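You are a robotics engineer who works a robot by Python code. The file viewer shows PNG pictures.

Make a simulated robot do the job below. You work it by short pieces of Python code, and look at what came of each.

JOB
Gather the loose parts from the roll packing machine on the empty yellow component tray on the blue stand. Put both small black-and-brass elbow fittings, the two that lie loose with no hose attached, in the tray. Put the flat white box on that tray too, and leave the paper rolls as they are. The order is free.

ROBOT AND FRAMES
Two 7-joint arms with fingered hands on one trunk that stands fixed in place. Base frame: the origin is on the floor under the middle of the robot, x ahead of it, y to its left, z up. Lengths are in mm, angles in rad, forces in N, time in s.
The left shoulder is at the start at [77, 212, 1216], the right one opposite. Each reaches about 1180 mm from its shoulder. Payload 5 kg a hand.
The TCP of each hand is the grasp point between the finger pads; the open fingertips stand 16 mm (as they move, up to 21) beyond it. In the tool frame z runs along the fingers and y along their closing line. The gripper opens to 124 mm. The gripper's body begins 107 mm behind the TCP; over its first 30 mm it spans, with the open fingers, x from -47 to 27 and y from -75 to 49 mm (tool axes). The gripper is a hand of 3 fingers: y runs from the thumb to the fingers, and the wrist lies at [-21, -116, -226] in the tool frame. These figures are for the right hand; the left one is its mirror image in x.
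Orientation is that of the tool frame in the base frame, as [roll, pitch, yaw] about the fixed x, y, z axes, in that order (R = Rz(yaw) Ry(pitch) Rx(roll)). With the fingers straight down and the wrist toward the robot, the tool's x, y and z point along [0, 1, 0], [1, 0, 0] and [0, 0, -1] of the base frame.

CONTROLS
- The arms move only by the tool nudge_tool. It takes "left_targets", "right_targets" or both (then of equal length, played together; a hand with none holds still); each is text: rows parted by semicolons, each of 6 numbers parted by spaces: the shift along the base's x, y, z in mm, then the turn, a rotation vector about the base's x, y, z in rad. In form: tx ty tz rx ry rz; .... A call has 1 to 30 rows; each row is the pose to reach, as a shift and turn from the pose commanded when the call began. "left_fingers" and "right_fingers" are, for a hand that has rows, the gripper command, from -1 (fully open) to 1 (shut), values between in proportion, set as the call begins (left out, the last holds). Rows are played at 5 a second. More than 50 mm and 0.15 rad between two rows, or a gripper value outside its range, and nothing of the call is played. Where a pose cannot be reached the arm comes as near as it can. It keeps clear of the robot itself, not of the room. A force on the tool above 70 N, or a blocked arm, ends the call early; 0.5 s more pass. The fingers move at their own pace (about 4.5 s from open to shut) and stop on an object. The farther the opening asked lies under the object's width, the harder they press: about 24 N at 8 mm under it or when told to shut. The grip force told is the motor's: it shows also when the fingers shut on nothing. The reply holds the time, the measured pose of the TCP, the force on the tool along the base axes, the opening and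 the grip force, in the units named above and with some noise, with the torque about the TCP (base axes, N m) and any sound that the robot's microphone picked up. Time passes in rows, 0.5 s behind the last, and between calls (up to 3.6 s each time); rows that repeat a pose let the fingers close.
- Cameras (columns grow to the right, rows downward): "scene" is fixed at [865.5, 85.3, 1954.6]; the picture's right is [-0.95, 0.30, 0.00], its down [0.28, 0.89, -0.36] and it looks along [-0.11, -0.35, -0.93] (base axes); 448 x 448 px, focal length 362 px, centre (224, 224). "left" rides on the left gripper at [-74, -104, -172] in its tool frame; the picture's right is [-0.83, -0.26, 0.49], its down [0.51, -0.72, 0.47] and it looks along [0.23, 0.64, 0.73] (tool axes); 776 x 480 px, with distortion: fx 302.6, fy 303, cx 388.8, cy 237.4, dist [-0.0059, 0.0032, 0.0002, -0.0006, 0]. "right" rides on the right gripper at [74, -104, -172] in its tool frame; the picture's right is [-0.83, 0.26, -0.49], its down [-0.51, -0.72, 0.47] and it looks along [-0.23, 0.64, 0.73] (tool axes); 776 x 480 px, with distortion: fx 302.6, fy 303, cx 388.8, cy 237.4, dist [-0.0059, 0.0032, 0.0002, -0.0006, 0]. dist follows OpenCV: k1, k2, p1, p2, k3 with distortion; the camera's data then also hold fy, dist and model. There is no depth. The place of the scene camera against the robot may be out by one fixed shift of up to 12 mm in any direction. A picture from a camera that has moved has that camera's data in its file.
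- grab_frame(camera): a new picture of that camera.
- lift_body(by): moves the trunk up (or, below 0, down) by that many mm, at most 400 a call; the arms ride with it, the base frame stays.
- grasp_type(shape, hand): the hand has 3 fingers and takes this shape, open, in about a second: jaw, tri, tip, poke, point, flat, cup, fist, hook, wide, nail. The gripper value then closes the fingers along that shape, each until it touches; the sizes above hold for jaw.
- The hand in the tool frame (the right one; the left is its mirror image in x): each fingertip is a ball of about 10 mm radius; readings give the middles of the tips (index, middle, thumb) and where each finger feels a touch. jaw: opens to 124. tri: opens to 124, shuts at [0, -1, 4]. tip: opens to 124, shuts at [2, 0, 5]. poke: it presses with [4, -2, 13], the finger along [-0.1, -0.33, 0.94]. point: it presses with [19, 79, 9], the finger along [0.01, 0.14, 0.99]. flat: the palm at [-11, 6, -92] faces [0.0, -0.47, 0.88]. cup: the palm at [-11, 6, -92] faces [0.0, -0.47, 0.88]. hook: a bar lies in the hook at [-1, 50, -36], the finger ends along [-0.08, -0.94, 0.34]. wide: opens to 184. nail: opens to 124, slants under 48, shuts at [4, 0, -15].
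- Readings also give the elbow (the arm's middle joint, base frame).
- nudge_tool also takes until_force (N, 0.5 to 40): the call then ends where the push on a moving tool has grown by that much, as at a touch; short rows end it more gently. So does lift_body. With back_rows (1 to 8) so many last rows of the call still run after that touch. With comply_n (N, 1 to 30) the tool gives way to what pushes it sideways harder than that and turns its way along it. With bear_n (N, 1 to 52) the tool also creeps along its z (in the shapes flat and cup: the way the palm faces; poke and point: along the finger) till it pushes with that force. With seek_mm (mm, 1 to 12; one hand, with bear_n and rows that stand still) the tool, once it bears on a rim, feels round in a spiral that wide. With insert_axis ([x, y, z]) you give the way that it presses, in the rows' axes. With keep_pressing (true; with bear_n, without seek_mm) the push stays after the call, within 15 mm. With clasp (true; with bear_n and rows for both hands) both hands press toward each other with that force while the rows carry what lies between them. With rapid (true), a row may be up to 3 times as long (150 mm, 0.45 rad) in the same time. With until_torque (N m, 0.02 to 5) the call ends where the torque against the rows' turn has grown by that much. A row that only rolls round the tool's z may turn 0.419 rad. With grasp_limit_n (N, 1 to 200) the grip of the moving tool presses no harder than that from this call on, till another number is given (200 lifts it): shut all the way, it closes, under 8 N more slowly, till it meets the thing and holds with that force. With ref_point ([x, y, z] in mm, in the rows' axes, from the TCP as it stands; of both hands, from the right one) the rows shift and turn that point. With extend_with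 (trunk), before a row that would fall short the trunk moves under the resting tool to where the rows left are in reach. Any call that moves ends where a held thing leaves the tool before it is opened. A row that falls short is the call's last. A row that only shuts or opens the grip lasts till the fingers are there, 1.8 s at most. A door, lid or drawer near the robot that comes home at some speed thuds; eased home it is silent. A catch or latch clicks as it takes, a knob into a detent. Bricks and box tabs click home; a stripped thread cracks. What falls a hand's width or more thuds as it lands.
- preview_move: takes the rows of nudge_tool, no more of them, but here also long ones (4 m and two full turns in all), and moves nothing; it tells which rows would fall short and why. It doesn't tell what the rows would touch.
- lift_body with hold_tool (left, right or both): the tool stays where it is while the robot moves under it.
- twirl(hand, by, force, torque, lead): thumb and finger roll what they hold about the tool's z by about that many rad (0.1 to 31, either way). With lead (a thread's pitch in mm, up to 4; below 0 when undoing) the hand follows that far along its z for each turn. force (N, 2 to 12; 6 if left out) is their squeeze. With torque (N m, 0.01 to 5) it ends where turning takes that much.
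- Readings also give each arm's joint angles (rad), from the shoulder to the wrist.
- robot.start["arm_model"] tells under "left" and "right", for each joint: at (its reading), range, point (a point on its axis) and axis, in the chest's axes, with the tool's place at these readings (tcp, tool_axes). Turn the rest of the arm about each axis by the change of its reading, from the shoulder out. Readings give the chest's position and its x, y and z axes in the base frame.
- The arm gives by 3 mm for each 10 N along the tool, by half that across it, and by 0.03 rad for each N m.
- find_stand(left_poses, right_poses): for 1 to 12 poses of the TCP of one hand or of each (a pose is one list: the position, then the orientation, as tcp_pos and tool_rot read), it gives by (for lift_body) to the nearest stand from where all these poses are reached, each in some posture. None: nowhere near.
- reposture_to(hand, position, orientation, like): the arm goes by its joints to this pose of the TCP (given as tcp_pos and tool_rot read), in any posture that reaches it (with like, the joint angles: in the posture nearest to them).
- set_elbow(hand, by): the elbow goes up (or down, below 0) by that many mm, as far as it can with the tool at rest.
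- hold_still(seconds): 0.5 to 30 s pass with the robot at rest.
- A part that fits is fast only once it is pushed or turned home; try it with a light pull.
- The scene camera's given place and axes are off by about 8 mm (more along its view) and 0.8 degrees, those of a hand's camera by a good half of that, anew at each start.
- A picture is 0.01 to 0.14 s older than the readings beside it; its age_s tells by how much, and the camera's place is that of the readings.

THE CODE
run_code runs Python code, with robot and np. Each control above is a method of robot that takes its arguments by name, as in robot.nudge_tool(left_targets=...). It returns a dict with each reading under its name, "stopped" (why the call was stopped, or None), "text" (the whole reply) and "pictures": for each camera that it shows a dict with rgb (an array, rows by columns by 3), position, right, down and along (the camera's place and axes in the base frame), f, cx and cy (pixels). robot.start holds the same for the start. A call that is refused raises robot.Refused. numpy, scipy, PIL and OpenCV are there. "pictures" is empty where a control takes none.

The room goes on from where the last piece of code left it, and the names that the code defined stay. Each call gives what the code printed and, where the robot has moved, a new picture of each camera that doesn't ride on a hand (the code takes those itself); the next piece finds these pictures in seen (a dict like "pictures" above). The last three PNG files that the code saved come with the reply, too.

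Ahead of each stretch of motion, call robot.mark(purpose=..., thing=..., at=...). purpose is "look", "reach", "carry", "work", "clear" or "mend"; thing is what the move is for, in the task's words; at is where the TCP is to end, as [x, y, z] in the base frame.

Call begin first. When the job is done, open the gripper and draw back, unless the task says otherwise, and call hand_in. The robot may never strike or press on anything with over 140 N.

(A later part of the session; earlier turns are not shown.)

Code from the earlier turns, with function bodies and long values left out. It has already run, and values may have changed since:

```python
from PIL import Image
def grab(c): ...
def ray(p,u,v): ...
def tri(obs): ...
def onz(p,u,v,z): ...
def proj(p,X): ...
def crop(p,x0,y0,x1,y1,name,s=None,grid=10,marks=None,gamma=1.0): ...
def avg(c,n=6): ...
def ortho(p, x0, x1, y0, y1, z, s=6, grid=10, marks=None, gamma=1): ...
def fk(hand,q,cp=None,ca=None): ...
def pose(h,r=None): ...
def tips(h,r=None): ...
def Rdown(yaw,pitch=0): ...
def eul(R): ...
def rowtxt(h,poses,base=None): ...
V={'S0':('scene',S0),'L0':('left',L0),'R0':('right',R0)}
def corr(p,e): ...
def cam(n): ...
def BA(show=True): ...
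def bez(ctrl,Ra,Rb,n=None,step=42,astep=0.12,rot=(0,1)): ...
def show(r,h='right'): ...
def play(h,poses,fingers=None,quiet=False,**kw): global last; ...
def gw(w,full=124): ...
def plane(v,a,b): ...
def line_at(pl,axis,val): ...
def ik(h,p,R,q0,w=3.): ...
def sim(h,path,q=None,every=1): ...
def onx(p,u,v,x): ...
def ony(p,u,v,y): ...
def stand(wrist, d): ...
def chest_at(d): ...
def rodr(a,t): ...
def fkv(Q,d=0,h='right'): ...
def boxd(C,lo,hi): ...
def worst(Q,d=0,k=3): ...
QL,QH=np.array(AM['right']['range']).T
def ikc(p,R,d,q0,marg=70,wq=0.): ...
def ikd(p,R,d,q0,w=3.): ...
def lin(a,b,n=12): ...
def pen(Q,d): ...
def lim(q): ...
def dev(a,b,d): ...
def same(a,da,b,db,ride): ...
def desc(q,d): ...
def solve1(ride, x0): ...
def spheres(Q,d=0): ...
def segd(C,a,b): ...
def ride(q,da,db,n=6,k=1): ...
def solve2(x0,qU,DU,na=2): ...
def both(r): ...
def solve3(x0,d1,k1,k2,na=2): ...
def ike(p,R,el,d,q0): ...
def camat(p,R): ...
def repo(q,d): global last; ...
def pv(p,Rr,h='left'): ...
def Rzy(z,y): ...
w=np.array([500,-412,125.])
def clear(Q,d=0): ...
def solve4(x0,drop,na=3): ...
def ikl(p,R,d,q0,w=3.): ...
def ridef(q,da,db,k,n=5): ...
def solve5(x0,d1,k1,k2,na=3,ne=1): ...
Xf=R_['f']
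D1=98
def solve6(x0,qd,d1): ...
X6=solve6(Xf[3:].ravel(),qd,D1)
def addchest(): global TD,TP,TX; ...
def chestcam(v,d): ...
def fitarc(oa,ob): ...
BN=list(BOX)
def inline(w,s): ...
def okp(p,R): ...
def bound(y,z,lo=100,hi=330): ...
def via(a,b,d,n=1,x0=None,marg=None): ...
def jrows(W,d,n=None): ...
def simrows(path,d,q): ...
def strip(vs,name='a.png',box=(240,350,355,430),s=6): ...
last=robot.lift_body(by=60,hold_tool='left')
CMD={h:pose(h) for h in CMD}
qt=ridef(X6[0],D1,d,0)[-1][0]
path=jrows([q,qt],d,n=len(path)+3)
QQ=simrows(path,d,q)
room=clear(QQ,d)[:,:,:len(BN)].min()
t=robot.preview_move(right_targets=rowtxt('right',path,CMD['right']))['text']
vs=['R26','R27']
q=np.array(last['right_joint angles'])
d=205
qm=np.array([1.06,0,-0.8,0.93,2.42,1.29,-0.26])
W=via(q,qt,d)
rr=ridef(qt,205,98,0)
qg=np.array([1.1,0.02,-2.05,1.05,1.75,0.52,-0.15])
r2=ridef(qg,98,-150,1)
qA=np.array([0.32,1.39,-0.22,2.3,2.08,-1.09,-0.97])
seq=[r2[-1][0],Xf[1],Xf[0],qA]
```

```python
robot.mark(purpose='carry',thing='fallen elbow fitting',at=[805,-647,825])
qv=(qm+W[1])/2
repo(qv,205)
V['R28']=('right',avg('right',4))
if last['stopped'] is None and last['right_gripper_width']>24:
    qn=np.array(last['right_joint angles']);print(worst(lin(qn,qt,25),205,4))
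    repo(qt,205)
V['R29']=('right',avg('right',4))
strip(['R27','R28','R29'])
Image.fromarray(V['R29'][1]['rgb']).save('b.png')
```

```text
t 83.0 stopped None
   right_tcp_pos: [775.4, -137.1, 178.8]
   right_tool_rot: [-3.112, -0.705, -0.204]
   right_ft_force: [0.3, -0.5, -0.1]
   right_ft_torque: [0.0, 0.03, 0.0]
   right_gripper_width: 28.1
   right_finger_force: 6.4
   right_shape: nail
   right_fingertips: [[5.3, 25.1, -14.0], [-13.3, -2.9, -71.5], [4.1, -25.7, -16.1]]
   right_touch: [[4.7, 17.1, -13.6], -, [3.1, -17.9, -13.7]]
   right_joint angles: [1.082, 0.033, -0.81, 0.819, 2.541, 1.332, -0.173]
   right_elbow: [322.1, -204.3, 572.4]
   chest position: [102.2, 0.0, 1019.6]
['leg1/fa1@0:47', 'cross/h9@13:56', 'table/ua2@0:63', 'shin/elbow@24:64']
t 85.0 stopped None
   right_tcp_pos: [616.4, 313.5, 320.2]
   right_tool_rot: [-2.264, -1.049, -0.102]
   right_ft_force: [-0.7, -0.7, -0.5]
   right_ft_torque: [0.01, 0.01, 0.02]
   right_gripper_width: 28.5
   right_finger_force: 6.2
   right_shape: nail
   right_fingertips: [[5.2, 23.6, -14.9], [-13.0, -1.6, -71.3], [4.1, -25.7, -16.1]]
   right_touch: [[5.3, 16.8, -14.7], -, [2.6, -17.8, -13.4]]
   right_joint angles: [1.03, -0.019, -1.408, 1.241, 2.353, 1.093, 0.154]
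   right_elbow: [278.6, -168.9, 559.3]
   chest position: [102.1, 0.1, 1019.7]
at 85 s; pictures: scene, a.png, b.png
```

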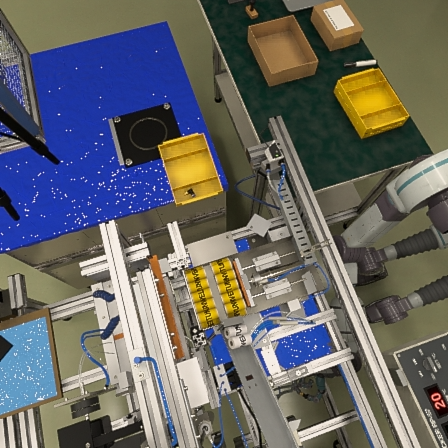

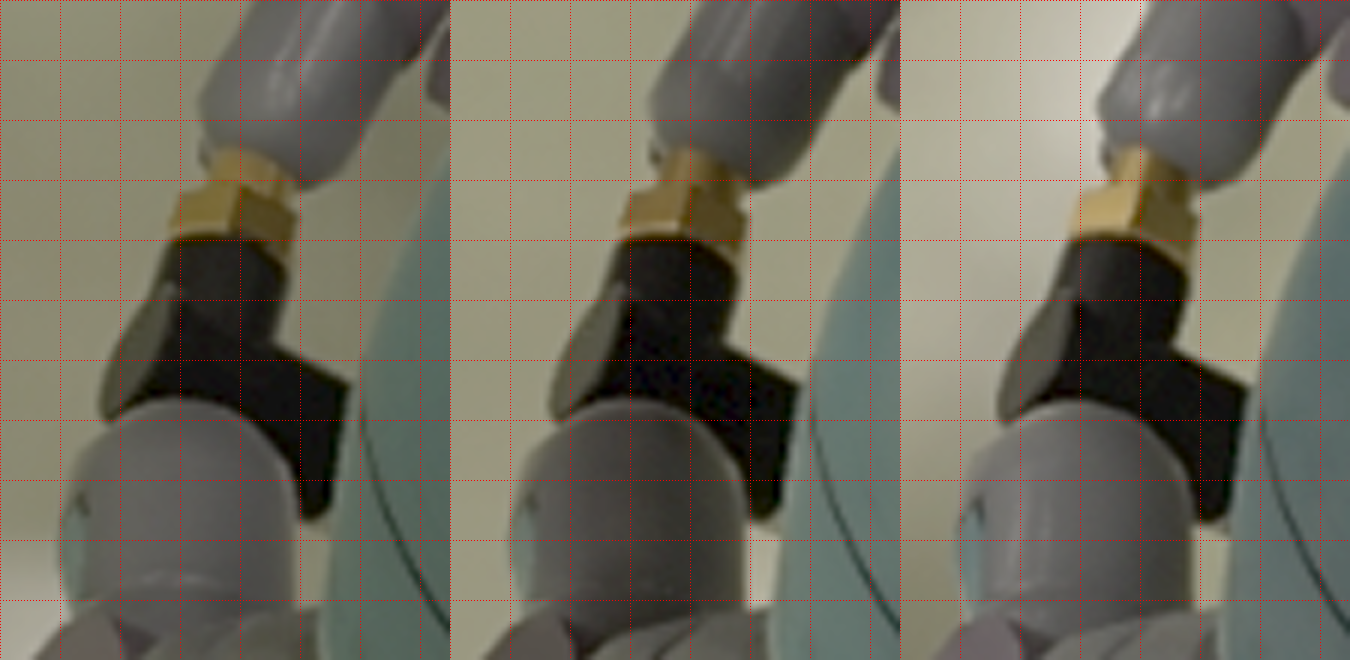

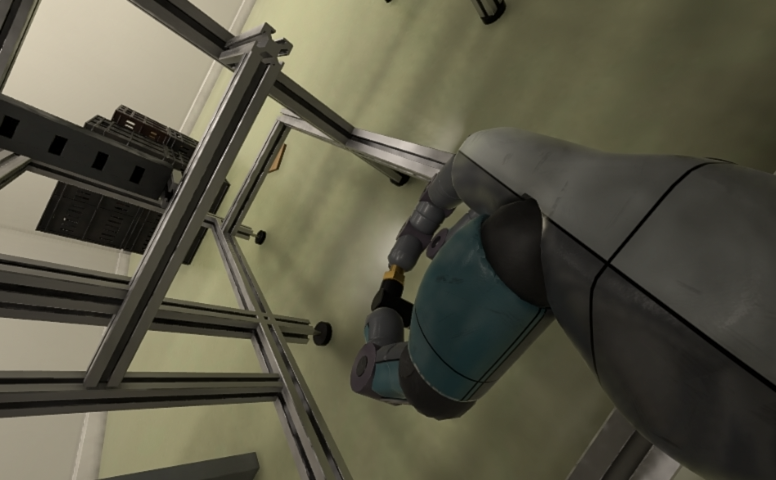

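```python
last=robot.lift_body(by=107,hold_tool='both');both(last);CMD={h:pose(h) for h in CMD}
d=1224.5-last['chest position'][2];q=np.array(last['right_joint angles']);print(d)
print(worst(lin(q,qg,25),d,4),dev(q,qg,d))
```

```text
t 87.4 stopped None
   left_tcp_pos [300.5, 860.3, 1083.0]
   left_tool_rot [3.136, 0.0, 2.705]
   left_joint angles [1.429, 2.447, -1.042, 1.881, -1.536, 0.93, -2.262]
   left_elbow [-146.9, 543.8, 1365.0]
   right_tcp_pos [617.8, 313.7, 318.8]
   right_tool_rot [-2.262, -1.048, -0.102]
   right_ft_force [0.3, -0.4, -0.1]
   right_gripper_width 28.3
   right_touch [[3.6, 16.2, -14.2], None, [3.4, -17.4, -13.8]]
   right_joint angles [0.977, -0.169, -1.475, 0.764, 2.231, 0.913, 0.476]
   right_elbow [267.3, -95.1, 678.8]
   trunk travel left (down, up) [-305.0, 258.0]
   chest position [76.8, 0.2, 1125.1]
   chest axes [[0.8207, 0.0, -0.5713], [0.0, 1.0, 0.0001], [0.5713, 0.0, 0.8207]]
99.40000000000009
['lshin/fa4@24:38', 'lthigh/fa4@24:40', 'shin/fa3@24:56', 'thigh/fa3@24:58'] (np.float64(60.28323589265415), np.float64(0.0))
at 87 s; pictures: scene
```

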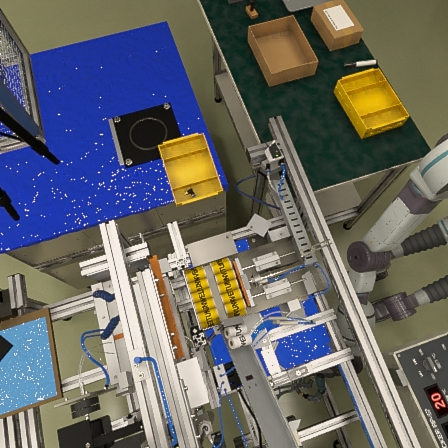

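```python
Rg=fkv(qg,d)[1][0]
qg2,e=ikd(np.array([333,347,260.]),Rg,d,qg);print(desc(qg2,d),worst(lin(q,qg2,25),d,4))
repo(qg2,d)
q=np.array(last['right_joint angles'])
r2=ridef(q,d,-150,1)
for a,dd in r2: print(round(dd),desc(a,dd),worst(a,dd))
```

```text
[ 1.12  0.02 -2.05  1.05  1.74  0.51 -0.13] tcp [333. 347. 260.] z [-0.17  0.66 -0.73] el [ 313. -192.  687.] wr [292. 126. 379.] ['lshin/fa4@24:49', 'lthigh/fa4@24:51', 'table/ua4@24:62', 'shin/fa3@24:64']
t 89.7 stopped None
   right_tcp_pos: [334.0, 345.9, 259.6]
   right_tool_rot: [2.765, -0.664, 2.391]
   right_ft_force: [0.1, 0.6, -0.3]
   right_ft_torque: [-0.01, -0.01, 0.02]
   right_gripper_width: 28.0
   right_finger_force: 6.3
   right_shape: nail
   right_fingertips: [[4.7, 23.7, -13.7], [-13.0, -1.6, -71.3], [4.1, -25.7, -16.1]]
   right_touch: [[3.6, 16.5, -14.4], -, [3.0, -17.6, -13.6]]
   right_joint angles: [1.082, 0.037, -1.988, 1.038, 1.672, 0.478, -0.122]
   right_elbow: [298.3, -197.6, 683.2]
   chest position: [76.0, 0.6, 1126.5]
50 [ 1.05  0.03 -2.    1.02  1.67  0.48 -0.09] tcp [333. 345. 307.] z [-0.17  0.66 -0.73] el [ 297. -194.  734.] wr [292. 124. 426.] ['lshin/wrist@0:51', 'lthigh/wrist@0:53', 'table/ua4@0:60']
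0 [ 1.01  0.02 -2.02  1.01  1.66  0.48 -0.06] tcp [333. 345. 357.] z [-0.17  0.66 -0.73] el [ 294. -190.  788.] wr [292. 124. 476.] ['lshin/wrist@0:55', 'lthigh/wrist@0:57', 'table/ua4@0:66']
-50 [ 0.95  0.   -2.04  0.98  1.65  0.49 -0.01] tcp [333. 345. 407.] z [-0.17  0.66 -0.73] el [ 288. -183.  845.] wr [292. 124. 526.] ['lshin/wrist@0:76', 'lthigh/wrist@0:78', 'table/elbow@0:83']
-100 [ 0.87 -0.02 -2.08  0.94  1.63  0.49  0.08] tcp [333. 346. 457.] z [-0.17  0.66 -0.73] el [ 279. -172.  904.] wr [292. 124. 576.] ['machine/h3@0:79', 'lshin/wrist@0:104', 'torso/ua0@0:106']
-150 [ 0.75 -0.05 -2.14  0.87  1.6   0.5   0.19] tcp [333. 346. 507.] z [-0.17  0.66 -0.73] el [ 264. -157.  967.] wr [292. 124. 626.] ['machine/h3@0:62', 'gusset/h1@0:68', 'torso/ua0@0:98']
at 90 s; pictures: scene
```

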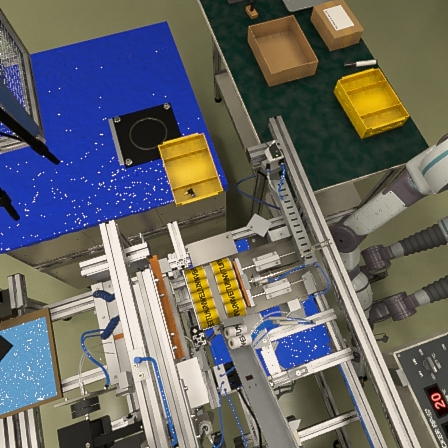

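```python
last=robot.lift_body(by=248);both(last);CMD={h:pose(h) for h in CMD}
d=1224.5-last['chest position'][2];q=np.array(last['right_joint angles']);print(d)
V['R30']=('right',avg('right',4));strip(['R27','R29','R30'])
seq=[q,Xf[1],Xf[0],qA]
for u,v in zip(seq[:-1],seq[1:]): print(desc(v,d),worst(lin(u,v,25),d,4),np.round(dev(u,v,d)))
```

```text
t 93.3 stopped None
   left_tcp_pos [301.4, 859.5, 1330.7]
   left_tool_rot [3.136, -0.002, 2.705]
   left_joint angles [0.836, 2.334, -0.918, 1.822, -1.576, 0.944, -2.145]
   left_elbow [-165.3, 575.9, 1625.3]
   right_tcp_pos [331.8, 346.6, 505.6]
   right_tool_rot [2.774, -0.667, 2.386]
   right_ft_force [-0.2, 0.3, -0.1]
   right_gripper_width 28.4
   right_touch [[3.6, 15.7, -15.2], None, [3.0, -17.9, -14.1]]
   right_joint angles [0.524, 0.019, -1.583, 0.88, 0.857, 0.248, 0.408]
   right_elbow [183.0, -185.4, 921.8]
   trunk travel left (down, up) [-553.0, 10.0]
   chest position [-6.0, -0.3, 1374.1]
   chest axes [[0.9869, -0.0001, -0.1611], [0.0001, 1.0, 0.0001], [0.1611, -0.0002, 0.9869]]
-149.5999999999999
[ 0.91  0.24 -2.12  1.33  1.58 -0.23 -0.27] tcp [214. 142. 503.] z [-0.47  0.03 -0.88] el [ 321. -297. 1014.] wr [312.  17. 702.] ['gusset/h1@9:54', 'machine/h3@0:59', 'toprail/elbow@24:69', 'lshin/h9@24:78'] [7. 3.]
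[ 0.78  0.88 -1.43  2.23  1.74 -0.85 -0.63] tcp [176.  15. 895.] z [-0.56  0.21 -0.8 ] el [ 210. -558. 1104.] wr [ 328. -137. 1032.] ['table/fa2@11:64', 'bin/elbow@13:67', 'ctrl/h3@15:69', 'toprail/elbow@0:69'] [30.  0.]
[ 0.32  1.39 -0.22  2.3   2.08 -1.09 -0.97] tcp [ 384. -244. 1118.] z [-0.    0.21 -0.98] el [  62. -682. 1284.] wr [ 407. -405. 1313.] ['toprail/wrist@4:67', 'machine/wrist@3:89', 'duct2/wrist@6:90', 'leg1/wrist@5:100'] [43.  0.]
at 93 s; pictures: scene, a.png
```

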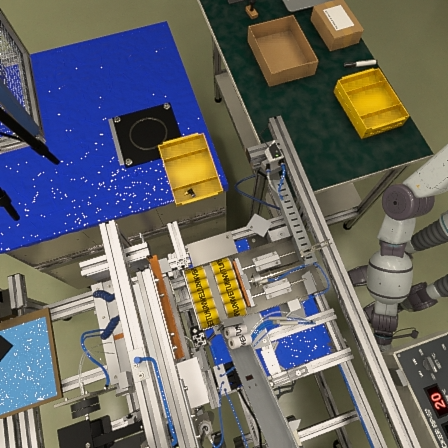

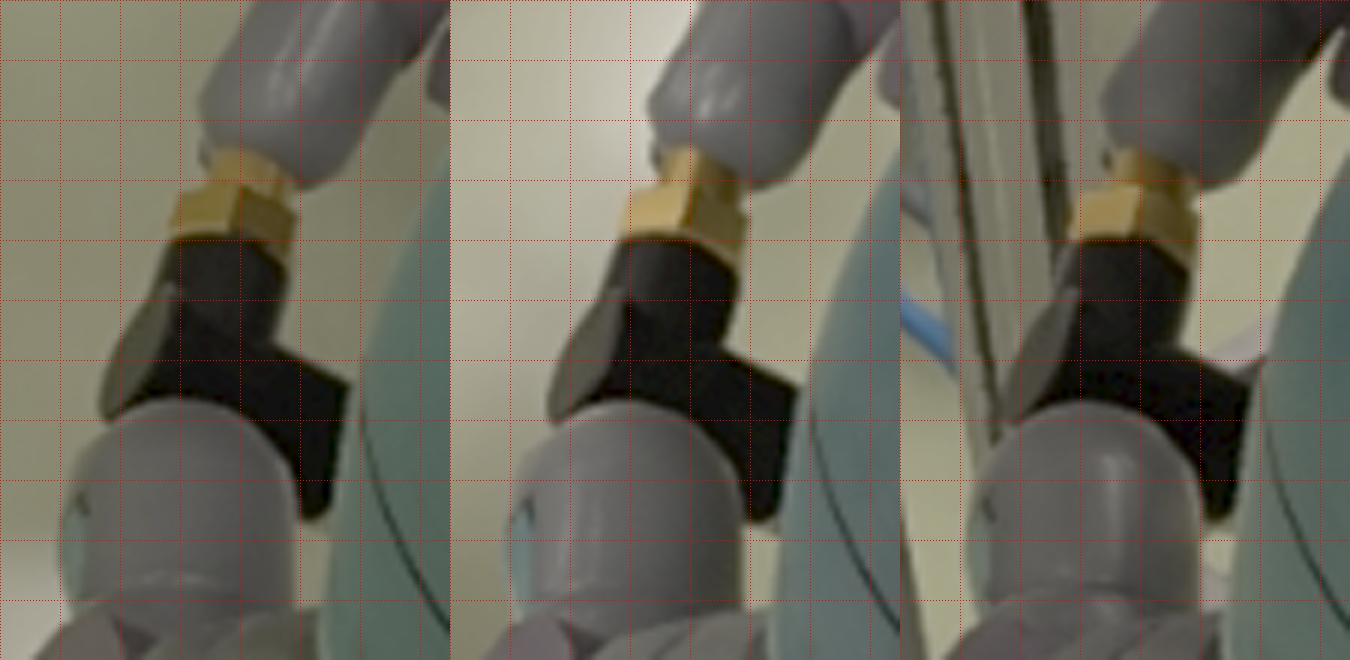

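```python
print(np.round(QL,2),np.round(QH,2))
RA=fkv(qA,d)[1][0];print(np.round(RA,2))
for yaw in (5,0,-15,90):
  for q0 in ([2.35,1.1,-2.2,1.35,2.1,-0.5,-0.35],qA):
    qh,e=ikd(np.array([805,-645,880.]),Rdown(yaw),d,np.array(q0));print(yaw,desc(qh,d),round(e,1),worst(qh,d))
    q2,e=ikd(np.array([805,-645,821.]),Rdown(yaw),d,qh);print('   ',desc(q2,d),round(e,1),worst(q2,d,5))
print(fkv(qA,d)[2][0].round())
```

```text
[-1.15 -0.4  -2.57  0.03 -2.86 -2.01 -3.  ] [2.97 2.57 2.57 2.51 2.86 2.01 3.  ]
[[-1.   -0.01 -0.  ]
 [-0.01  0.98  0.21]
 [-0.    0.21 -0.98]]
5 [ 1.61  0.94 -2.13  0.87  2.33 -0.43 -0.53] tcp [ 805. -645.  880.] z [ 0. -0. -1.] el [ 314. -581. 1317.] wr [ 691. -676. 1106.] 0.1 ['tray/h9@0:29', 'stand/h9@0:72', 'duct/h10@0:95']
    [ 1.45  0.88 -2.01  0.74  2.42 -0.43 -0.66] tcp [ 805. -645.  821.] z [-0. -0. -1.] el [ 325. -561. 1268.] wr [ 691. -676. 1047.] 0.0 ['tray/h8@0:-29', 'stand/h8@0:13', 'duct/h10@0:92', 'toprail/fa3@0:97', 'leg2/h10@0:132']
5 [-1.12  2.47 -0.    1.12  1.    0.29  1.45] tcp [ 780. -632.  908.] z [ 0.03 -0.04 -1.  ] el [ 381. -510. 1445.] wr [ 660. -652. 1131.] 42.6 ['tray/h9@0:56', 'duct/h10@0:71', 'stand/h9@0:99']
    [-1.12  2.46  0.    1.2   1.34  0.23  1.09] tcp [ 758. -623.  882.] z [ 0.03 -0.06 -1.  ] el [ 378. -514. 1444.] wr [ 637. -636. 1105.] 83.8 ['tray/h9@0:30', 'duct/h10@0:37', 'stand/h9@0:73', 'toprail/h10@0:119', 'leg2/h10@0:134']
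0 [ 1.67  0.94 -2.23  0.92  2.26 -0.37 -0.34] tcp [ 805. -645.  880.] z [ 0. -0. -1.] el [ 317. -580. 1330.] wr [ 689. -666. 1106.] 0.1 ['tray/h9@0:29', 'stand/h9@0:72', 'duct/h10@0:93']
    [ 1.5   0.88 -2.1   0.79  2.34 -0.36 -0.47] tcp [ 805. -645.  821.] z [ 0. -0. -1.] el [ 327. -563. 1280.] wr [ 689. -666. 1047.] 0.0 ['tray/h8@0:-29', 'stand/h8@0:13', 'duct/h10@0:90', 'toprail/fa4@0:98', 'leg2/h10@0:131']
0 [-1.12  2.48 -0.    1.13  1.04  0.24  1.48] tcp [ 782. -634.  906.] z [ 0.02 -0.03 -1.  ] el [ 383. -507. 1446.] wr [ 661. -646. 1129.] 38.6 ['tray/h9@0:54', 'duct/h10@0:71', 'stand/h9@0:97']
    [-1.12  2.47  0.    1.21  1.47  0.19  1.03] tcp [ 760. -624.  881.] z [ 0.03 -0.06 -1.  ] el [ 380. -511. 1445.] wr [ 637. -630. 1104.] 80.5 ['tray/h9@0:28', 'duct/h10@0:36', 'stand/h9@0:71', 'toprail/wrist@0:120', 'leg2/h10@0:134']
-15 [ 1.81  0.87 -2.54  1.01  1.88 -0.26  0.43] tcp [ 805. -645.  880.] z [-0.  0. -1.] el [ 339. -564. 1369.] wr [ 688. -636. 1106.] 0.2 ['tray/h8@0:28', 'stand/h8@0:71', 'duct/h10@0:97']
    [ 1.65  0.83 -2.43  0.9   1.94 -0.23  0.35] tcp [ 805. -645.  821.] z [ 0. -0. -1.] el [ 348. -551. 1318.] wr [ 688. -636. 1047.] 0.0 ['tray/h9@0:-29', 'stand/h9@0:13', 'duct/h10@0:94', 'toprail/fa4@0:100', 'leg2/h10@0:136']
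-15 [-1.12  2.51 -0.01  1.16  1.31  0.07  1.45] tcp [ 787. -637.  900.] z [ 0.02 -0.02 -1.  ] el [ 392. -495. 1448.] wr [ 665. -622. 1123.] 29.8 ['tray/h9@0:48', 'duct/h10@0:79', 'stand/h9@0:91']
    [-1.12  2.5  -0.01  1.24  2.38  0.09  0.37] tcp [ 764. -628.  878.] z [ 0.02 -0.03 -1.  ] el [ 388. -500. 1447.] wr [ 641. -610. 1100.] 73.5 ['tray/h9@0:25', 'duct/h10@0:47', 'stand/h9@0:68', 'toprail/wrist@0:115', 'leg2/h10@0:140']
90 [ 1.44  0.64 -1.85  0.16  2.53 -1.47 -2.19] tcp [ 761. -615.  894.] z [ 0.11 -0.1  -0.99] el [ 396. -471. 1246.] wr [ 751. -710. 1130.] 71.8 ['tray/h8@0:40', 'stand/h8@0:83', 'duct/h3@0:134']
    [ 1.37  0.63 -1.84  0.16  2.56 -1.39 -2.22] tcp [ 754. -611.  842.] z [ 0.13 -0.11 -0.99] el [ 390. -466. 1219.] wr [ 739. -701. 1079.] 84.8 ['tray/h8@0:-13', 'stand/h8@0:29', 'duct/fa3@0:101', 'toprail/fa3@0:108', 'leg2/h3@0:139']
90 [ 1.35  0.62 -0.77  0.16  1.5  -1.54 -2.15] tcp [ 761. -615.  894.] z [ 0.11 -0.09 -0.99] el [ 396. -471. 1246.] wr [ 751. -710. 1130.] 71.8 ['tray/h8@0:40', 'stand/h8@0:83', 'duct/fa3@0:124']
    [ 1.28  0.61 -0.78  0.16  1.54 -1.46 -2.18] tcp [ 754. -611.  842.] z [ 0.13 -0.11 -0.99] el [ 390. -466. 1219.] wr [ 739. -701. 1079.] 84.8 ['tray/h8@0:-13', 'stand/h8@0:29', 'duct/fa3@0:91', 'toprail/fa3@0:95', 'leg2/h3@0:139']
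[[  12. -129. 1371.]
 [  12. -212. 1371.]
 [  16. -354. 1346.]
 [  62. -682. 1284.]
 [ 189. -610. 1289.]
 [ 407. -405. 1313.]
 [ 406. -363. 1277.]]
at 93 s; pictures: none, as the robot has not moved
```

```python
qh,e=ikd(np.array([805,-645,890.]),Rdown(3),d,np.array([1.2,0.94,-1.6,0.9,2.0,-0.5,-0.5]));print(desc(qh,d),e)
W1=via(Xf[0],qh,d,1,x0=qA)
W2=via(Xf[1],qh,d,2,x0=[Xf[0],qA])
W3=via(q,qh,d,3,x0=[Xf[1],Xf[0],qA])
```

```text
[ 1.41  1.   -1.66  0.91  1.83 -0.55 -0.27] tcp [ 805. -645.  890.] z [ 0.  0. -1.] el [ 286. -595. 1278.] wr [ 690. -672. 1115.] 0.04207986166712314
cost 606
  -150 [ 1.61  0.94 -1.23  2.16  1.84 -0.67 -0.44] tcp [ 538.   18. 1314.] z [ 0.25  0.45 -0.86] el [ 321. -579. 1347.] wr [ 502. -189. 1458.] ['toprail/wrist@3:63', 'duct2/wrist@5:83', 'machine/wrist@3:87'] [77.  0.]
  -150 [ 1.41  1.   -1.66  0.91  1.83 -0.55 -0.27] tcp [ 805. -645.  890.] z [ 0.  0. -1.] el [ 286. -595. 1278.] wr [ 690. -672. 1115.] ['tray/h9@24:38', 'gantry/h6@15:70', 'beam/h8@17:74'] [151.   0.]
cost 709
  -150 [ 1.09  0.72 -1.93  2.27  1.79 -0.53 -0.29] tcp [ 79.  64. 905.] z [-0.77  0.14 -0.62] el [ 311. -502. 1133.] wr [ 260.  -79. 1011.] ['torso/h9@24:44', 'toprail/elbow@3:67', 'ctrl/h3@16:68'] [10.  0.]
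  -150 [ 1.74  0.92 -1.49  2.07  1.91 -0.56 -0.27] tcp [ 568.   19. 1261.] z [ 0.08  0.44 -0.9 ] el [ 329. -573. 1377.] wr [ 541. -185. 1411.] ['torso/h9@0:44', 'toprail/h7@12:66', 'ctrl/h6@6:69'] [91.  0.]
  -150 [ 1.41  1.   -1.66  0.91  1.83 -0.55 -0.27] tcp [ 805. -645.  890.] z [ 0.  0. -1.] el [ 286. -595. 1278.] wr [ 690. -672. 1115.] ['tray/h9@24:38', 'gantry/h6@14:65', 'beam/h8@17:72'] [138.   0.]
cost 926
  -150 [ 0.8   0.25 -2.07  1.27  1.19 -0.28  0.16] tcp [186. 119. 457.] z [-0.5  -0.02 -0.86] el [ 283. -300.  985.] wr [277.   8. 667.] ['lshin/h5@24:44', 'lthigh/h5@24:46', 'machine/h3@0:59'] [16.  0.]
  -150 [ 1.16  0.74 -1.95  2.27  1.6  -0.48 -0.05] tcp [124.  64. 893.] z [-0.71  0.16 -0.69] el [ 323. -509. 1157.] wr [ 281.  -88. 1024.] ['lshin/h5@0:44', 'lthigh/h5@0:46', 'ctrl/h3@17:68'] [21.  0.]
  -150 [ 1.73  0.96 -1.44  2.13  1.82 -0.48 -0.18] tcp [ 567.   19. 1298.] z [ 0.16  0.51 -0.85] el [ 315. -585. 1376.] wr [ 520. -195. 1427.] ['toprail/h7@10:64', 'ctrl/h6@4:69', 'hoses/h7@13:77'] [86.  0.]
  -150 [ 1.41  1.   -1.66  0.91  1.83 -0.55 -0.27] tcp [ 805. -645.  890.] z [ 0.  0. -1.] el [ 286. -595. 1278.] wr [ 690. -672. 1115.] ['tray/h9@24:38', 'gantry/h6@14:63', 'beam/h8@17:81'] [143.   0.]
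at 93 s; pictures: none, as the robot has not moved
```

```python
for q0 in [Xf[0],np.array([0.95,0.82,-1.65,2.23,1.74,-0.68,-0.45]),W3[2]]:
    p0,R0_,_,_=fkv(q0,d);p0=p0[0];R0_=R0_[0]
    print('start',desc(q0,d),worst(lin(Xf[1],q0,25),d,4))
    path=bez([p0,[230,-60,1150],[560,-300,1200],[805,-645,1150],[805,-645,890]],R0_,Rdown(3),step=47,rot=(0,0.9))
    QQ=simrows(path,d,q0)
    for a in QQ[::3]: print('   ',desc(a,d))
```

```text
start [ 0.78  0.88 -1.43  2.23  1.74 -0.85 -0.63] tcp [176.  15. 895.] z [-0.56  0.21 -0.8 ] el [ 210. -558. 1104.] wr [ 328. -137. 1032.] ['table/fa2@11:64', 'bin/elbow@13:67', 'ctrl/h3@15:69', 'toprail/elbow@0:69']
26 rows -> [ 1.14  0.97 -1.11  0.91  1.49 -0.71 -0.25] tcp [ 805. -645.  890.] z [ 0. -0. -1.] el [ 268. -589. 1221.] wr [ 690. -672. 1116.] ['tray/h9@25:39', 'stand/h9@25:82', 'toprail/wrist@0:88', 'duct/h9@17:96']
    [ 0.79  0.9  -1.42  2.27  1.73 -0.84 -0.59] tcp [180.  10. 910.] z [-0.55  0.21 -0.81] el [ 209. -566. 1114.] wr [ 327. -144. 1048.]
    [ 0.92  1.11 -1.29  2.44  1.76 -0.82 -0.34] tcp [ 231.  -42. 1010.] z [-0.48  0.25 -0.84] el [ 189. -624. 1201.] wr [ 341. -210. 1166.]
    [ 1.05  1.31 -1.15  2.41  1.92 -0.86 -0.26] tcp [ 318. -122. 1083.] z [-0.39  0.26 -0.88] el [ 143. -666. 1284.] wr [ 384. -295. 1258.]
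    [ 1.13  1.41 -1.07  2.26  1.98 -0.94 -0.23] tcp [ 416. -215. 1122.] z [-0.3   0.26 -0.92] el [ 111. -680. 1325.] wr [ 437. -380. 1314.]
    [ 1.19  1.42 -1.04  2.05  1.92 -1.   -0.19] tcp [ 515. -313. 1136.] z [-0.21  0.23 -0.95] el [ 109. -681. 1334.] wr [ 493. -459. 1343.]
    [ 1.22  1.37 -1.05  1.8   1.78 -1.03 -0.14] tcp [ 611. -414. 1128.] z [-0.13  0.17 -0.98] el [ 133. -674. 1325.] wr [ 552. -531. 1346.]
    [ 1.25  1.27 -1.07  1.53  1.61 -1.   -0.11] tcp [ 701. -515. 1093.] z [-0.06  0.1  -0.99] el [ 173. -660. 1307.] wr [ 611. -595. 1317.]
    [ 1.24  1.14 -1.12  1.24  1.43 -0.87 -0.05] tcp [ 775. -605. 1018.] z [-0.01  0.02 -1.  ] el [ 222. -633. 1277.] wr [ 664. -642. 1243.]
    [ 1.16  0.99 -1.11  0.94  1.48 -0.73 -0.22] tcp [ 805. -645.  906.] z [ 0. -0. -1.] el [ 265. -594. 1228.] wr [ 690. -672. 1131.]
start [ 0.95  0.82 -1.65  2.23  1.74 -0.68 -0.45] tcp [164.  48. 897.] z [-0.62  0.21 -0.76] el [ 262. -538. 1122.] wr [ 316. -108. 1027.] ['ctrl/h3@16:60', 'toprail/fa3@10:66', 'machine/fa3@0:70', 'leg1/fa3@14:74']
27 rows -> [ 1.25  0.99 -1.34  0.91  1.63 -0.65 -0.25] tcp [ 805. -645.  890.] z [ 0. -0. -1.] el [ 274. -594. 1246.] wr [ 690. -672. 1116.] ['tray/h9@26:39', 'stand/h9@26:82', 'toprail/wrist@0:96', 'duct/h9@18:96']
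    [ 0.97  0.85 -1.64  2.26  1.72 -0.67 -0.4 ] tcp [167.  42. 911.] z [-0.61  0.21 -0.76] el [ 260. -547. 1133.] wr [ 316. -116. 1043.]
    [ 1.12  1.06 -1.55  2.44  1.71 -0.69 -0.17] tcp [ 218.  -17. 1004.] z [-0.54  0.25 -0.81] el [ 229. -613. 1220.] wr [ 331. -187. 1156.]
    [ 1.26  1.28 -1.42  2.44  1.88 -0.78 -0.13] tcp [ 301.  -99. 1075.] z [-0.44  0.27 -0.85] el [ 166. -661. 1299.] wr [ 372. -273. 1247.]
    [ 1.35  1.41 -1.33  2.31  1.97 -0.89 -0.12] tcp [ 395. -191. 1117.] z [-0.35  0.27 -0.9 ] el [ 120. -679. 1338.] wr [ 423. -357. 1307.]
    [ 1.41  1.43 -1.3   2.11  1.93 -0.97 -0.11] tcp [ 491. -287. 1135.] z [-0.26  0.24 -0.94] el [ 110. -681. 1349.] wr [ 479. -436. 1341.]
    [ 1.44  1.4  -1.29  1.88  1.83 -1.   -0.09] tcp [ 586. -386. 1133.] z [-0.17  0.19 -0.97] el [ 127. -678. 1347.] wr [ 537. -509. 1350.]
    [ 1.44  1.32 -1.31  1.62  1.69 -0.97 -0.07] tcp [ 676. -486. 1107.] z [-0.09  0.13 -0.99] el [ 162. -667. 1337.] wr [ 595. -575. 1331.]
    [ 1.42  1.2  -1.35  1.33  1.56 -0.85 -0.05] tcp [ 755. -580. 1047.] z [-0.03  0.05 -1.  ] el [ 209. -646. 1316.] wr [ 650. -629. 1273.]
    [ 1.31  1.05 -1.35  1.    1.58 -0.69 -0.16] tcp [ 802. -641.  935.] z [ 0. -0. -1.] el [ 262. -609. 1268.] wr [ 687. -668. 1161.]
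start [ 1.16  0.74 -1.95  2.27  1.6  -0.48 -0.05] tcp [124.  64. 893.] z [-0.71  0.16 -0.69] el [ 323. -509. 1157.] wr [ 281.  -88. 1024.] ['toprail/fa3@9:58', 'ctrl/h3@16:61', 'machine/fa3@9:64', 'leg1/fa2@10:67']
28 rows -> [ 1.38  1.   -1.6   0.91  1.79 -0.57 -0.27] tcp [ 805. -645.  890.] z [ 0. -0. -1.] el [ 283. -596. 1273.] wr [ 690. -672. 1116.] ['tray/h9@27:39', 'stand/h9@27:82', 'torso/h9@0:87', 'duct/h10@27:97']
    [ 1.18  0.76 -1.95  2.3   1.57 -0.49  0.  ] tcp [130.  57. 905.] z [-0.7   0.17 -0.7 ] el [ 321. -518. 1168.] wr [ 283.  -96. 1039.]
    [ 1.36  0.99 -1.87  2.47  1.57 -0.57  0.19] tcp [187.  -1. 994.] z [-0.63  0.21 -0.75] el [ 281. -592. 1255.] wr [ 308. -163. 1148.]
    [ 1.52  1.23 -1.74  2.48  1.78 -0.72  0.15] tcp [ 272.  -80. 1064.] z [-0.53  0.24 -0.81] el [ 200. -651. 1325.] wr [ 354. -244. 1241.]
    [ 1.63  1.37 -1.65  2.36  1.9  -0.87  0.09] tcp [ 366. -167. 1109.] z [-0.44  0.24 -0.87] el [ 140. -675. 1356.] wr [ 408. -325. 1304.]
    [ 1.69  1.42 -1.6   2.18  1.9  -0.97  0.06] tcp [ 462. -260. 1132.] z [-0.34  0.23 -0.91] el [ 119. -680. 1366.] wr [ 465. -404. 1342.]
    [ 1.72  1.4  -1.59  1.95  1.83 -1.    0.03] tcp [ 558. -357. 1135.] z [-0.24  0.19 -0.95] el [ 127. -678. 1369.] wr [ 523. -478. 1356.]
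    [ 1.71  1.34 -1.6   1.7   1.74 -0.96  0.  ] tcp [ 649. -456. 1117.] z [-0.14  0.14 -0.98] el [ 156. -670. 1367.] wr [ 581. -548. 1344.]
    [ 1.66  1.25 -1.63  1.43  1.66 -0.84 -0.02] tcp [ 732. -552. 1070.] z [-0.06  0.07 -1.  ] el [ 199. -654. 1356.] wr [ 636. -610. 1298.]
    [ 1.53  1.11 -1.66  1.12  1.65 -0.65 -0.06] tcp [ 792. -628.  977.] z [ 0. -0. -1.] el [ 252. -625. 1321.] wr [ 678. -655. 1203.]
    [ 1.38  1.   -1.6   0.91  1.79 -0.57 -0.27] tcp [ 805. -645.  890.] z [ 0. -0. -1.] el [ 283. -596. 1273.] wr [ 690. -672. 1116.]
at 93 s; pictures: none, as the robot has not moved
```

```python
repo(Xf[1],d)
q=np.array(last['right_joint angles']);w=worst(lin(q,Xf[0],25),d,4);print(w)
if last['stopped'] is None and last['right_gripper_width']>24 and clear(lin(q,Xf[0],25),d).min()>40:
    repo(Xf[0],d)
    q=np.array(last['right_joint angles']);d=1224.5-last['chest position'][2]
    p0,R0_=CMD['right']
    path=bez([p0,[230,-60,1150],[560,-300,1200],[805,-645,1150],[805,-645,880]],R0_,Rdown(3),step=47,rot=(0,0.9))
    QQ=simrows(path,d,q)
    print(robot.preview_move(right_targets=rowtxt('right',path,CMD['right']))['text'])
V['R31']=('right',avg('right',4));strip(['R27','R30','R31'])
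```

```text
Traceback (most recent call last):
  File "code89", line 1, in <module>
    repo(Xf[1],d)
    ~~~~^^^^^^^^^
  File "code52", line 8, in repo
    last=robot.reposture_to(hand='right',position=[float(v) for v in p[0]],orientation=[float(v) for v in eul(R[0])],like=[float(v) for v in q])
Refused: it found no way there; nothing moved
at 93 s; pictures: scene
```

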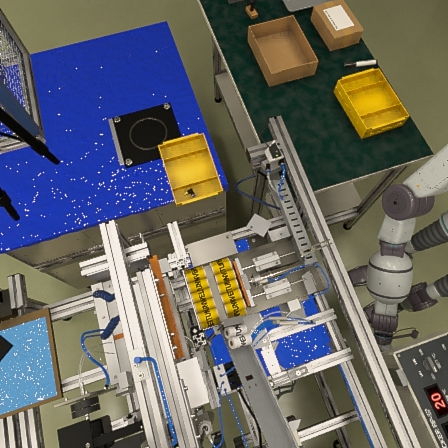

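```python
q=np.array(last['right_joint angles']);print(desc(q,d),worst(q,d,6))
path=jrows([q,Xf[1],Xf[0]],d)
QQ=simrows(path,d,q)
for a in QQ[::2]: print('   ',desc(a,d),worst(a,d,3))
print(robot.preview_move(right_targets=rowtxt('right',path,CMD['right']))['text'])
for a in lin(q,Xf[1],7): print('   ',desc(a,d),worst(a,d,4))
```

```text
[ 0.52  0.02 -1.58  0.88  0.86  0.25  0.41] tcp [336. 347. 510.] z [-0.17  0.66 -0.73] el [ 184. -185.  924.] wr [294. 126. 629.] ['machine/h3@0:59', 'gusset/h1@0:66', 'torso/ua2@0:92', 'table/elbow@0:103', 'thigh/elbow@0:128', 'lthigh/fa4@0:133']
26 rows -> [ 1.69  0.57 -2.51  2.23  0.03  0.26  1.31] tcp [176.  15. 895.] z [-0.56  0.21 -0.8 ] el [ 424. -454. 1327.] wr [ 328. -137. 1032.] ['toprail/fa2@19:16', 'machine/fa2@18:28', 'lthigh/h9@15:40', 'leg1/fa2@19:41']
    [ 0.53  0.02 -1.6   0.89  0.85  0.23  0.41] tcp [333. 347. 509.] z [-0.18  0.64 -0.75] el [ 189. -186.  926.] wr [296. 127. 631.] ['machine/h3@0:61', 'gusset/h1@0:64', 'torso/ua2@0:94']
    [ 0.6   0.04 -1.69  0.93  0.82  0.14  0.4 ] tcp [322. 335. 502.] z [-0.22  0.54 -0.81] el [ 213. -196.  936.] wr [308. 124. 644.] ['gusset/h1@0:60', 'machine/h3@0:70', 'table/elbow@0:101']
    [ 0.69  0.07 -1.82  1.    0.82  0.05  0.43] tcp [312. 301. 492.] z [-0.27  0.41 -0.87] el [ 248. -213.  953.] wr [322. 107. 656.] ['gusset/h1@0:62', 'machine/h3@0:78', 'table/elbow@0:99']
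    [ 0.8   0.1  -1.99  1.08  0.86  0.    0.47] tcp [300. 257. 484.] z [-0.31  0.29 -0.91] el [ 288. -229.  979.] wr [331.  83. 668.] ['gusset/h1@0:71', 'machine/fa3@0:72', 'toprail/fa2@0:98']
    [ 0.92  0.11 -2.19  1.16  0.92 -0.01  0.53] tcp [280. 209. 484.] z [-0.36  0.17 -0.92] el [ 329. -237. 1012.] wr [334.  56. 680.] ['machine/fa3@0:53', 'toprail/elbow@0:61', 'leg1/elbow@0:77']
    [ 1.03  0.09 -2.38  1.26  0.97  0.02  0.59] tcp [247. 167. 491.] z [-0.42  0.08 -0.9 ] el [ 364. -233. 1045.] wr [326.  32. 692.] ['toprail/elbow@0:39', 'machine/fa3@0:42', 'leg1/fa0@0:55']
    [ 1.12  0.06 -2.53  1.36  1.    0.07  0.66] tcp [201. 135. 509.] z [-0.49  0.02 -0.87] el [ 388. -221. 1073.] wr [307.  13. 706.] ['toprail/fa0@0:24', 'machine/fa2@0:39', 'leg1/fa0@0:54']
    [ 1.15  0.11 -2.54  1.47  0.31  0.08  1.31] tcp [163. 111. 541.] z [-0.56 -0.01 -0.83] el [ 397. -242. 1087.] wr [291.  -4. 729.] ['toprail/fa0@0:25', 'machine/fa1@0:38', 'lthigh/h9@0:44']
    [ 1.21  0.15 -2.54  1.6   0.15  0.12  1.45] tcp [140.  95. 591.] z [-0.61 -0.01 -0.79] el [ 412. -266. 1111.] wr [286. -20. 764.] ['toprail/fa1@0:24', 'machine/fa1@0:35', 'lthigh/h9@0:42']
    [ 1.29  0.22 -2.52  1.74  0.13  0.17  1.43] tcp [133.  85. 655.] z [-0.65  0.03 -0.76] el [ 427. -298. 1145.] wr [291. -38. 812.] ['toprail/fa2@0:21', 'machine/fa2@0:28', 'leg1/fa2@0:42']
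    [ 1.39  0.32 -2.49  1.89  0.11  0.21  1.4 ] tcp [141.  72. 731.] z [-0.65  0.09 -0.75] el [ 437. -342. 1190.] wr [304. -62. 873.] ['toprail/fa2@0:21', 'machine/fa3@0:32', 'leg1/fa3@0:47']
    [ 1.51  0.44 -2.48  2.06  0.08  0.24  1.36] tcp [159.  50. 813.] z [-0.63  0.15 -0.76] el [ 439. -396. 1250.] wr [320. -95. 947.] ['toprail/fa3@0:37', 'machine/fa4@0:57', 'duct2/fa3@0:63']
    [ 1.66  0.55 -2.5   2.2   0.04  0.25  1.32] tcp [174.  22. 882.] z [-0.57  0.2  -0.8 ] el [ 428. -444. 1312.] wr [ 327. -130. 1017.] ['toprail/fa4@0:75', 'machine/wrist@0:91', 'duct2/fa4@0:97']
every row is in reach
right fingertips at the last pose, as now bent (base frame): [[181.0, 33.0, 919.0], [228.0, 1.0, 947.0], [186.0, -14.0, 904.0]]
    [ 0.52  0.02 -1.58  0.88  0.86  0.25  0.41] tcp [336. 347. 510.] z [-0.17  0.66 -0.73] el [ 184. -185.  924.] wr [294. 126. 629.] ['machine/h3@0:59', 'gusset/h1@0:66', 'torso/ua2@0:92', 'table/elbow@0:103']
    [ 0.59  0.06 -1.67  0.95  0.98  0.17  0.3 ] tcp [329. 332. 509.] z [-0.21  0.58 -0.79] el [ 210. -203.  934.] wr [305. 118. 644.] ['gusset/h1@0:57', 'machine/h3@0:63', 'table/elbow@0:94', 'torso/ua0@0:103']
    [ 0.65  0.09 -1.76  1.03  1.1   0.09  0.18] tcp [314. 311. 507.] z [-0.26  0.49 -0.83] el [ 235. -222.  946.] wr [312. 106. 658.] ['gusset/h1@0:54', 'machine/h3@0:74', 'table/elbow@0:87', 'torso/ua0@0:110']
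    [ 0.72  0.13 -1.85  1.1   1.22  0.01  0.07] tcp [294. 281. 504.] z [-0.32  0.39 -0.87] el [ 258. -240.  960.] wr [316.  90. 671.] ['gusset/h1@0:57', 'table/elbow@0:85', 'machine/h3@0:91', 'torso/ua0@0:116']
    [ 0.78  0.17 -1.94  1.18  1.34 -0.07 -0.04] tcp [270. 243. 500.] z [-0.37  0.28 -0.89] el [ 281. -259.  976.] wr [317.  70. 682.] ['gusset/h2@0:65', 'machine/fa3@0:84', 'table/elbow@0:87', 'toprail/elbow@0:107']
    [ 0.84  0.2  -2.03  1.25  1.46 -0.15 -0.15] tcp [243. 196. 500.] z [-0.42  0.16 -0.89] el [ 302. -278.  994.] wr [315.  46. 692.] ['machine/fa3@0:76', 'gusset/h2@0:82', 'toprail/elbow@0:86', 'table/fa0@0:95']
    [ 0.91  0.24 -2.12  1.33  1.58 -0.23 -0.27] tcp [214. 142. 503.] z [-0.47  0.03 -0.88] el [ 321. -297. 1014.] wr [312.  17. 702.] ['toprail/elbow@0:69', 'machine/fa3@0:70', 'lshin/h9@0:78', 'lthigh/h9@0:80']
at 93 s; pictures: scene
```

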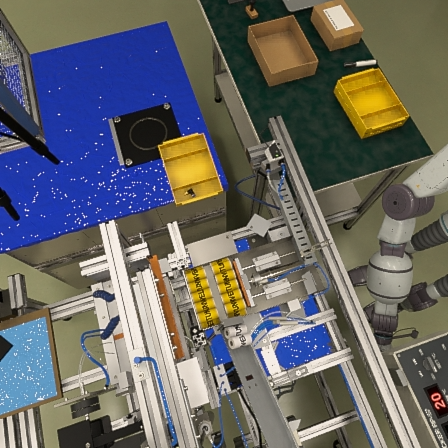

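```python
V['R30']=('right',avg('right',6));V['S30']=('scene',avg('scene',6));V['L30']=('left',avg('left',6))
crop(V['R30'][1],0,0,776,480,'a.png',2,50,gamma=.6)
crop(V['S30'][1],290,160,448,448,'b.png',4,20,gamma=.7)
crop(V['L30'][1],0,0,776,480,'c.png',2,50,gamma=.6)
```

```text
at 93 s; pictures: a.png, b.png, c.png
```

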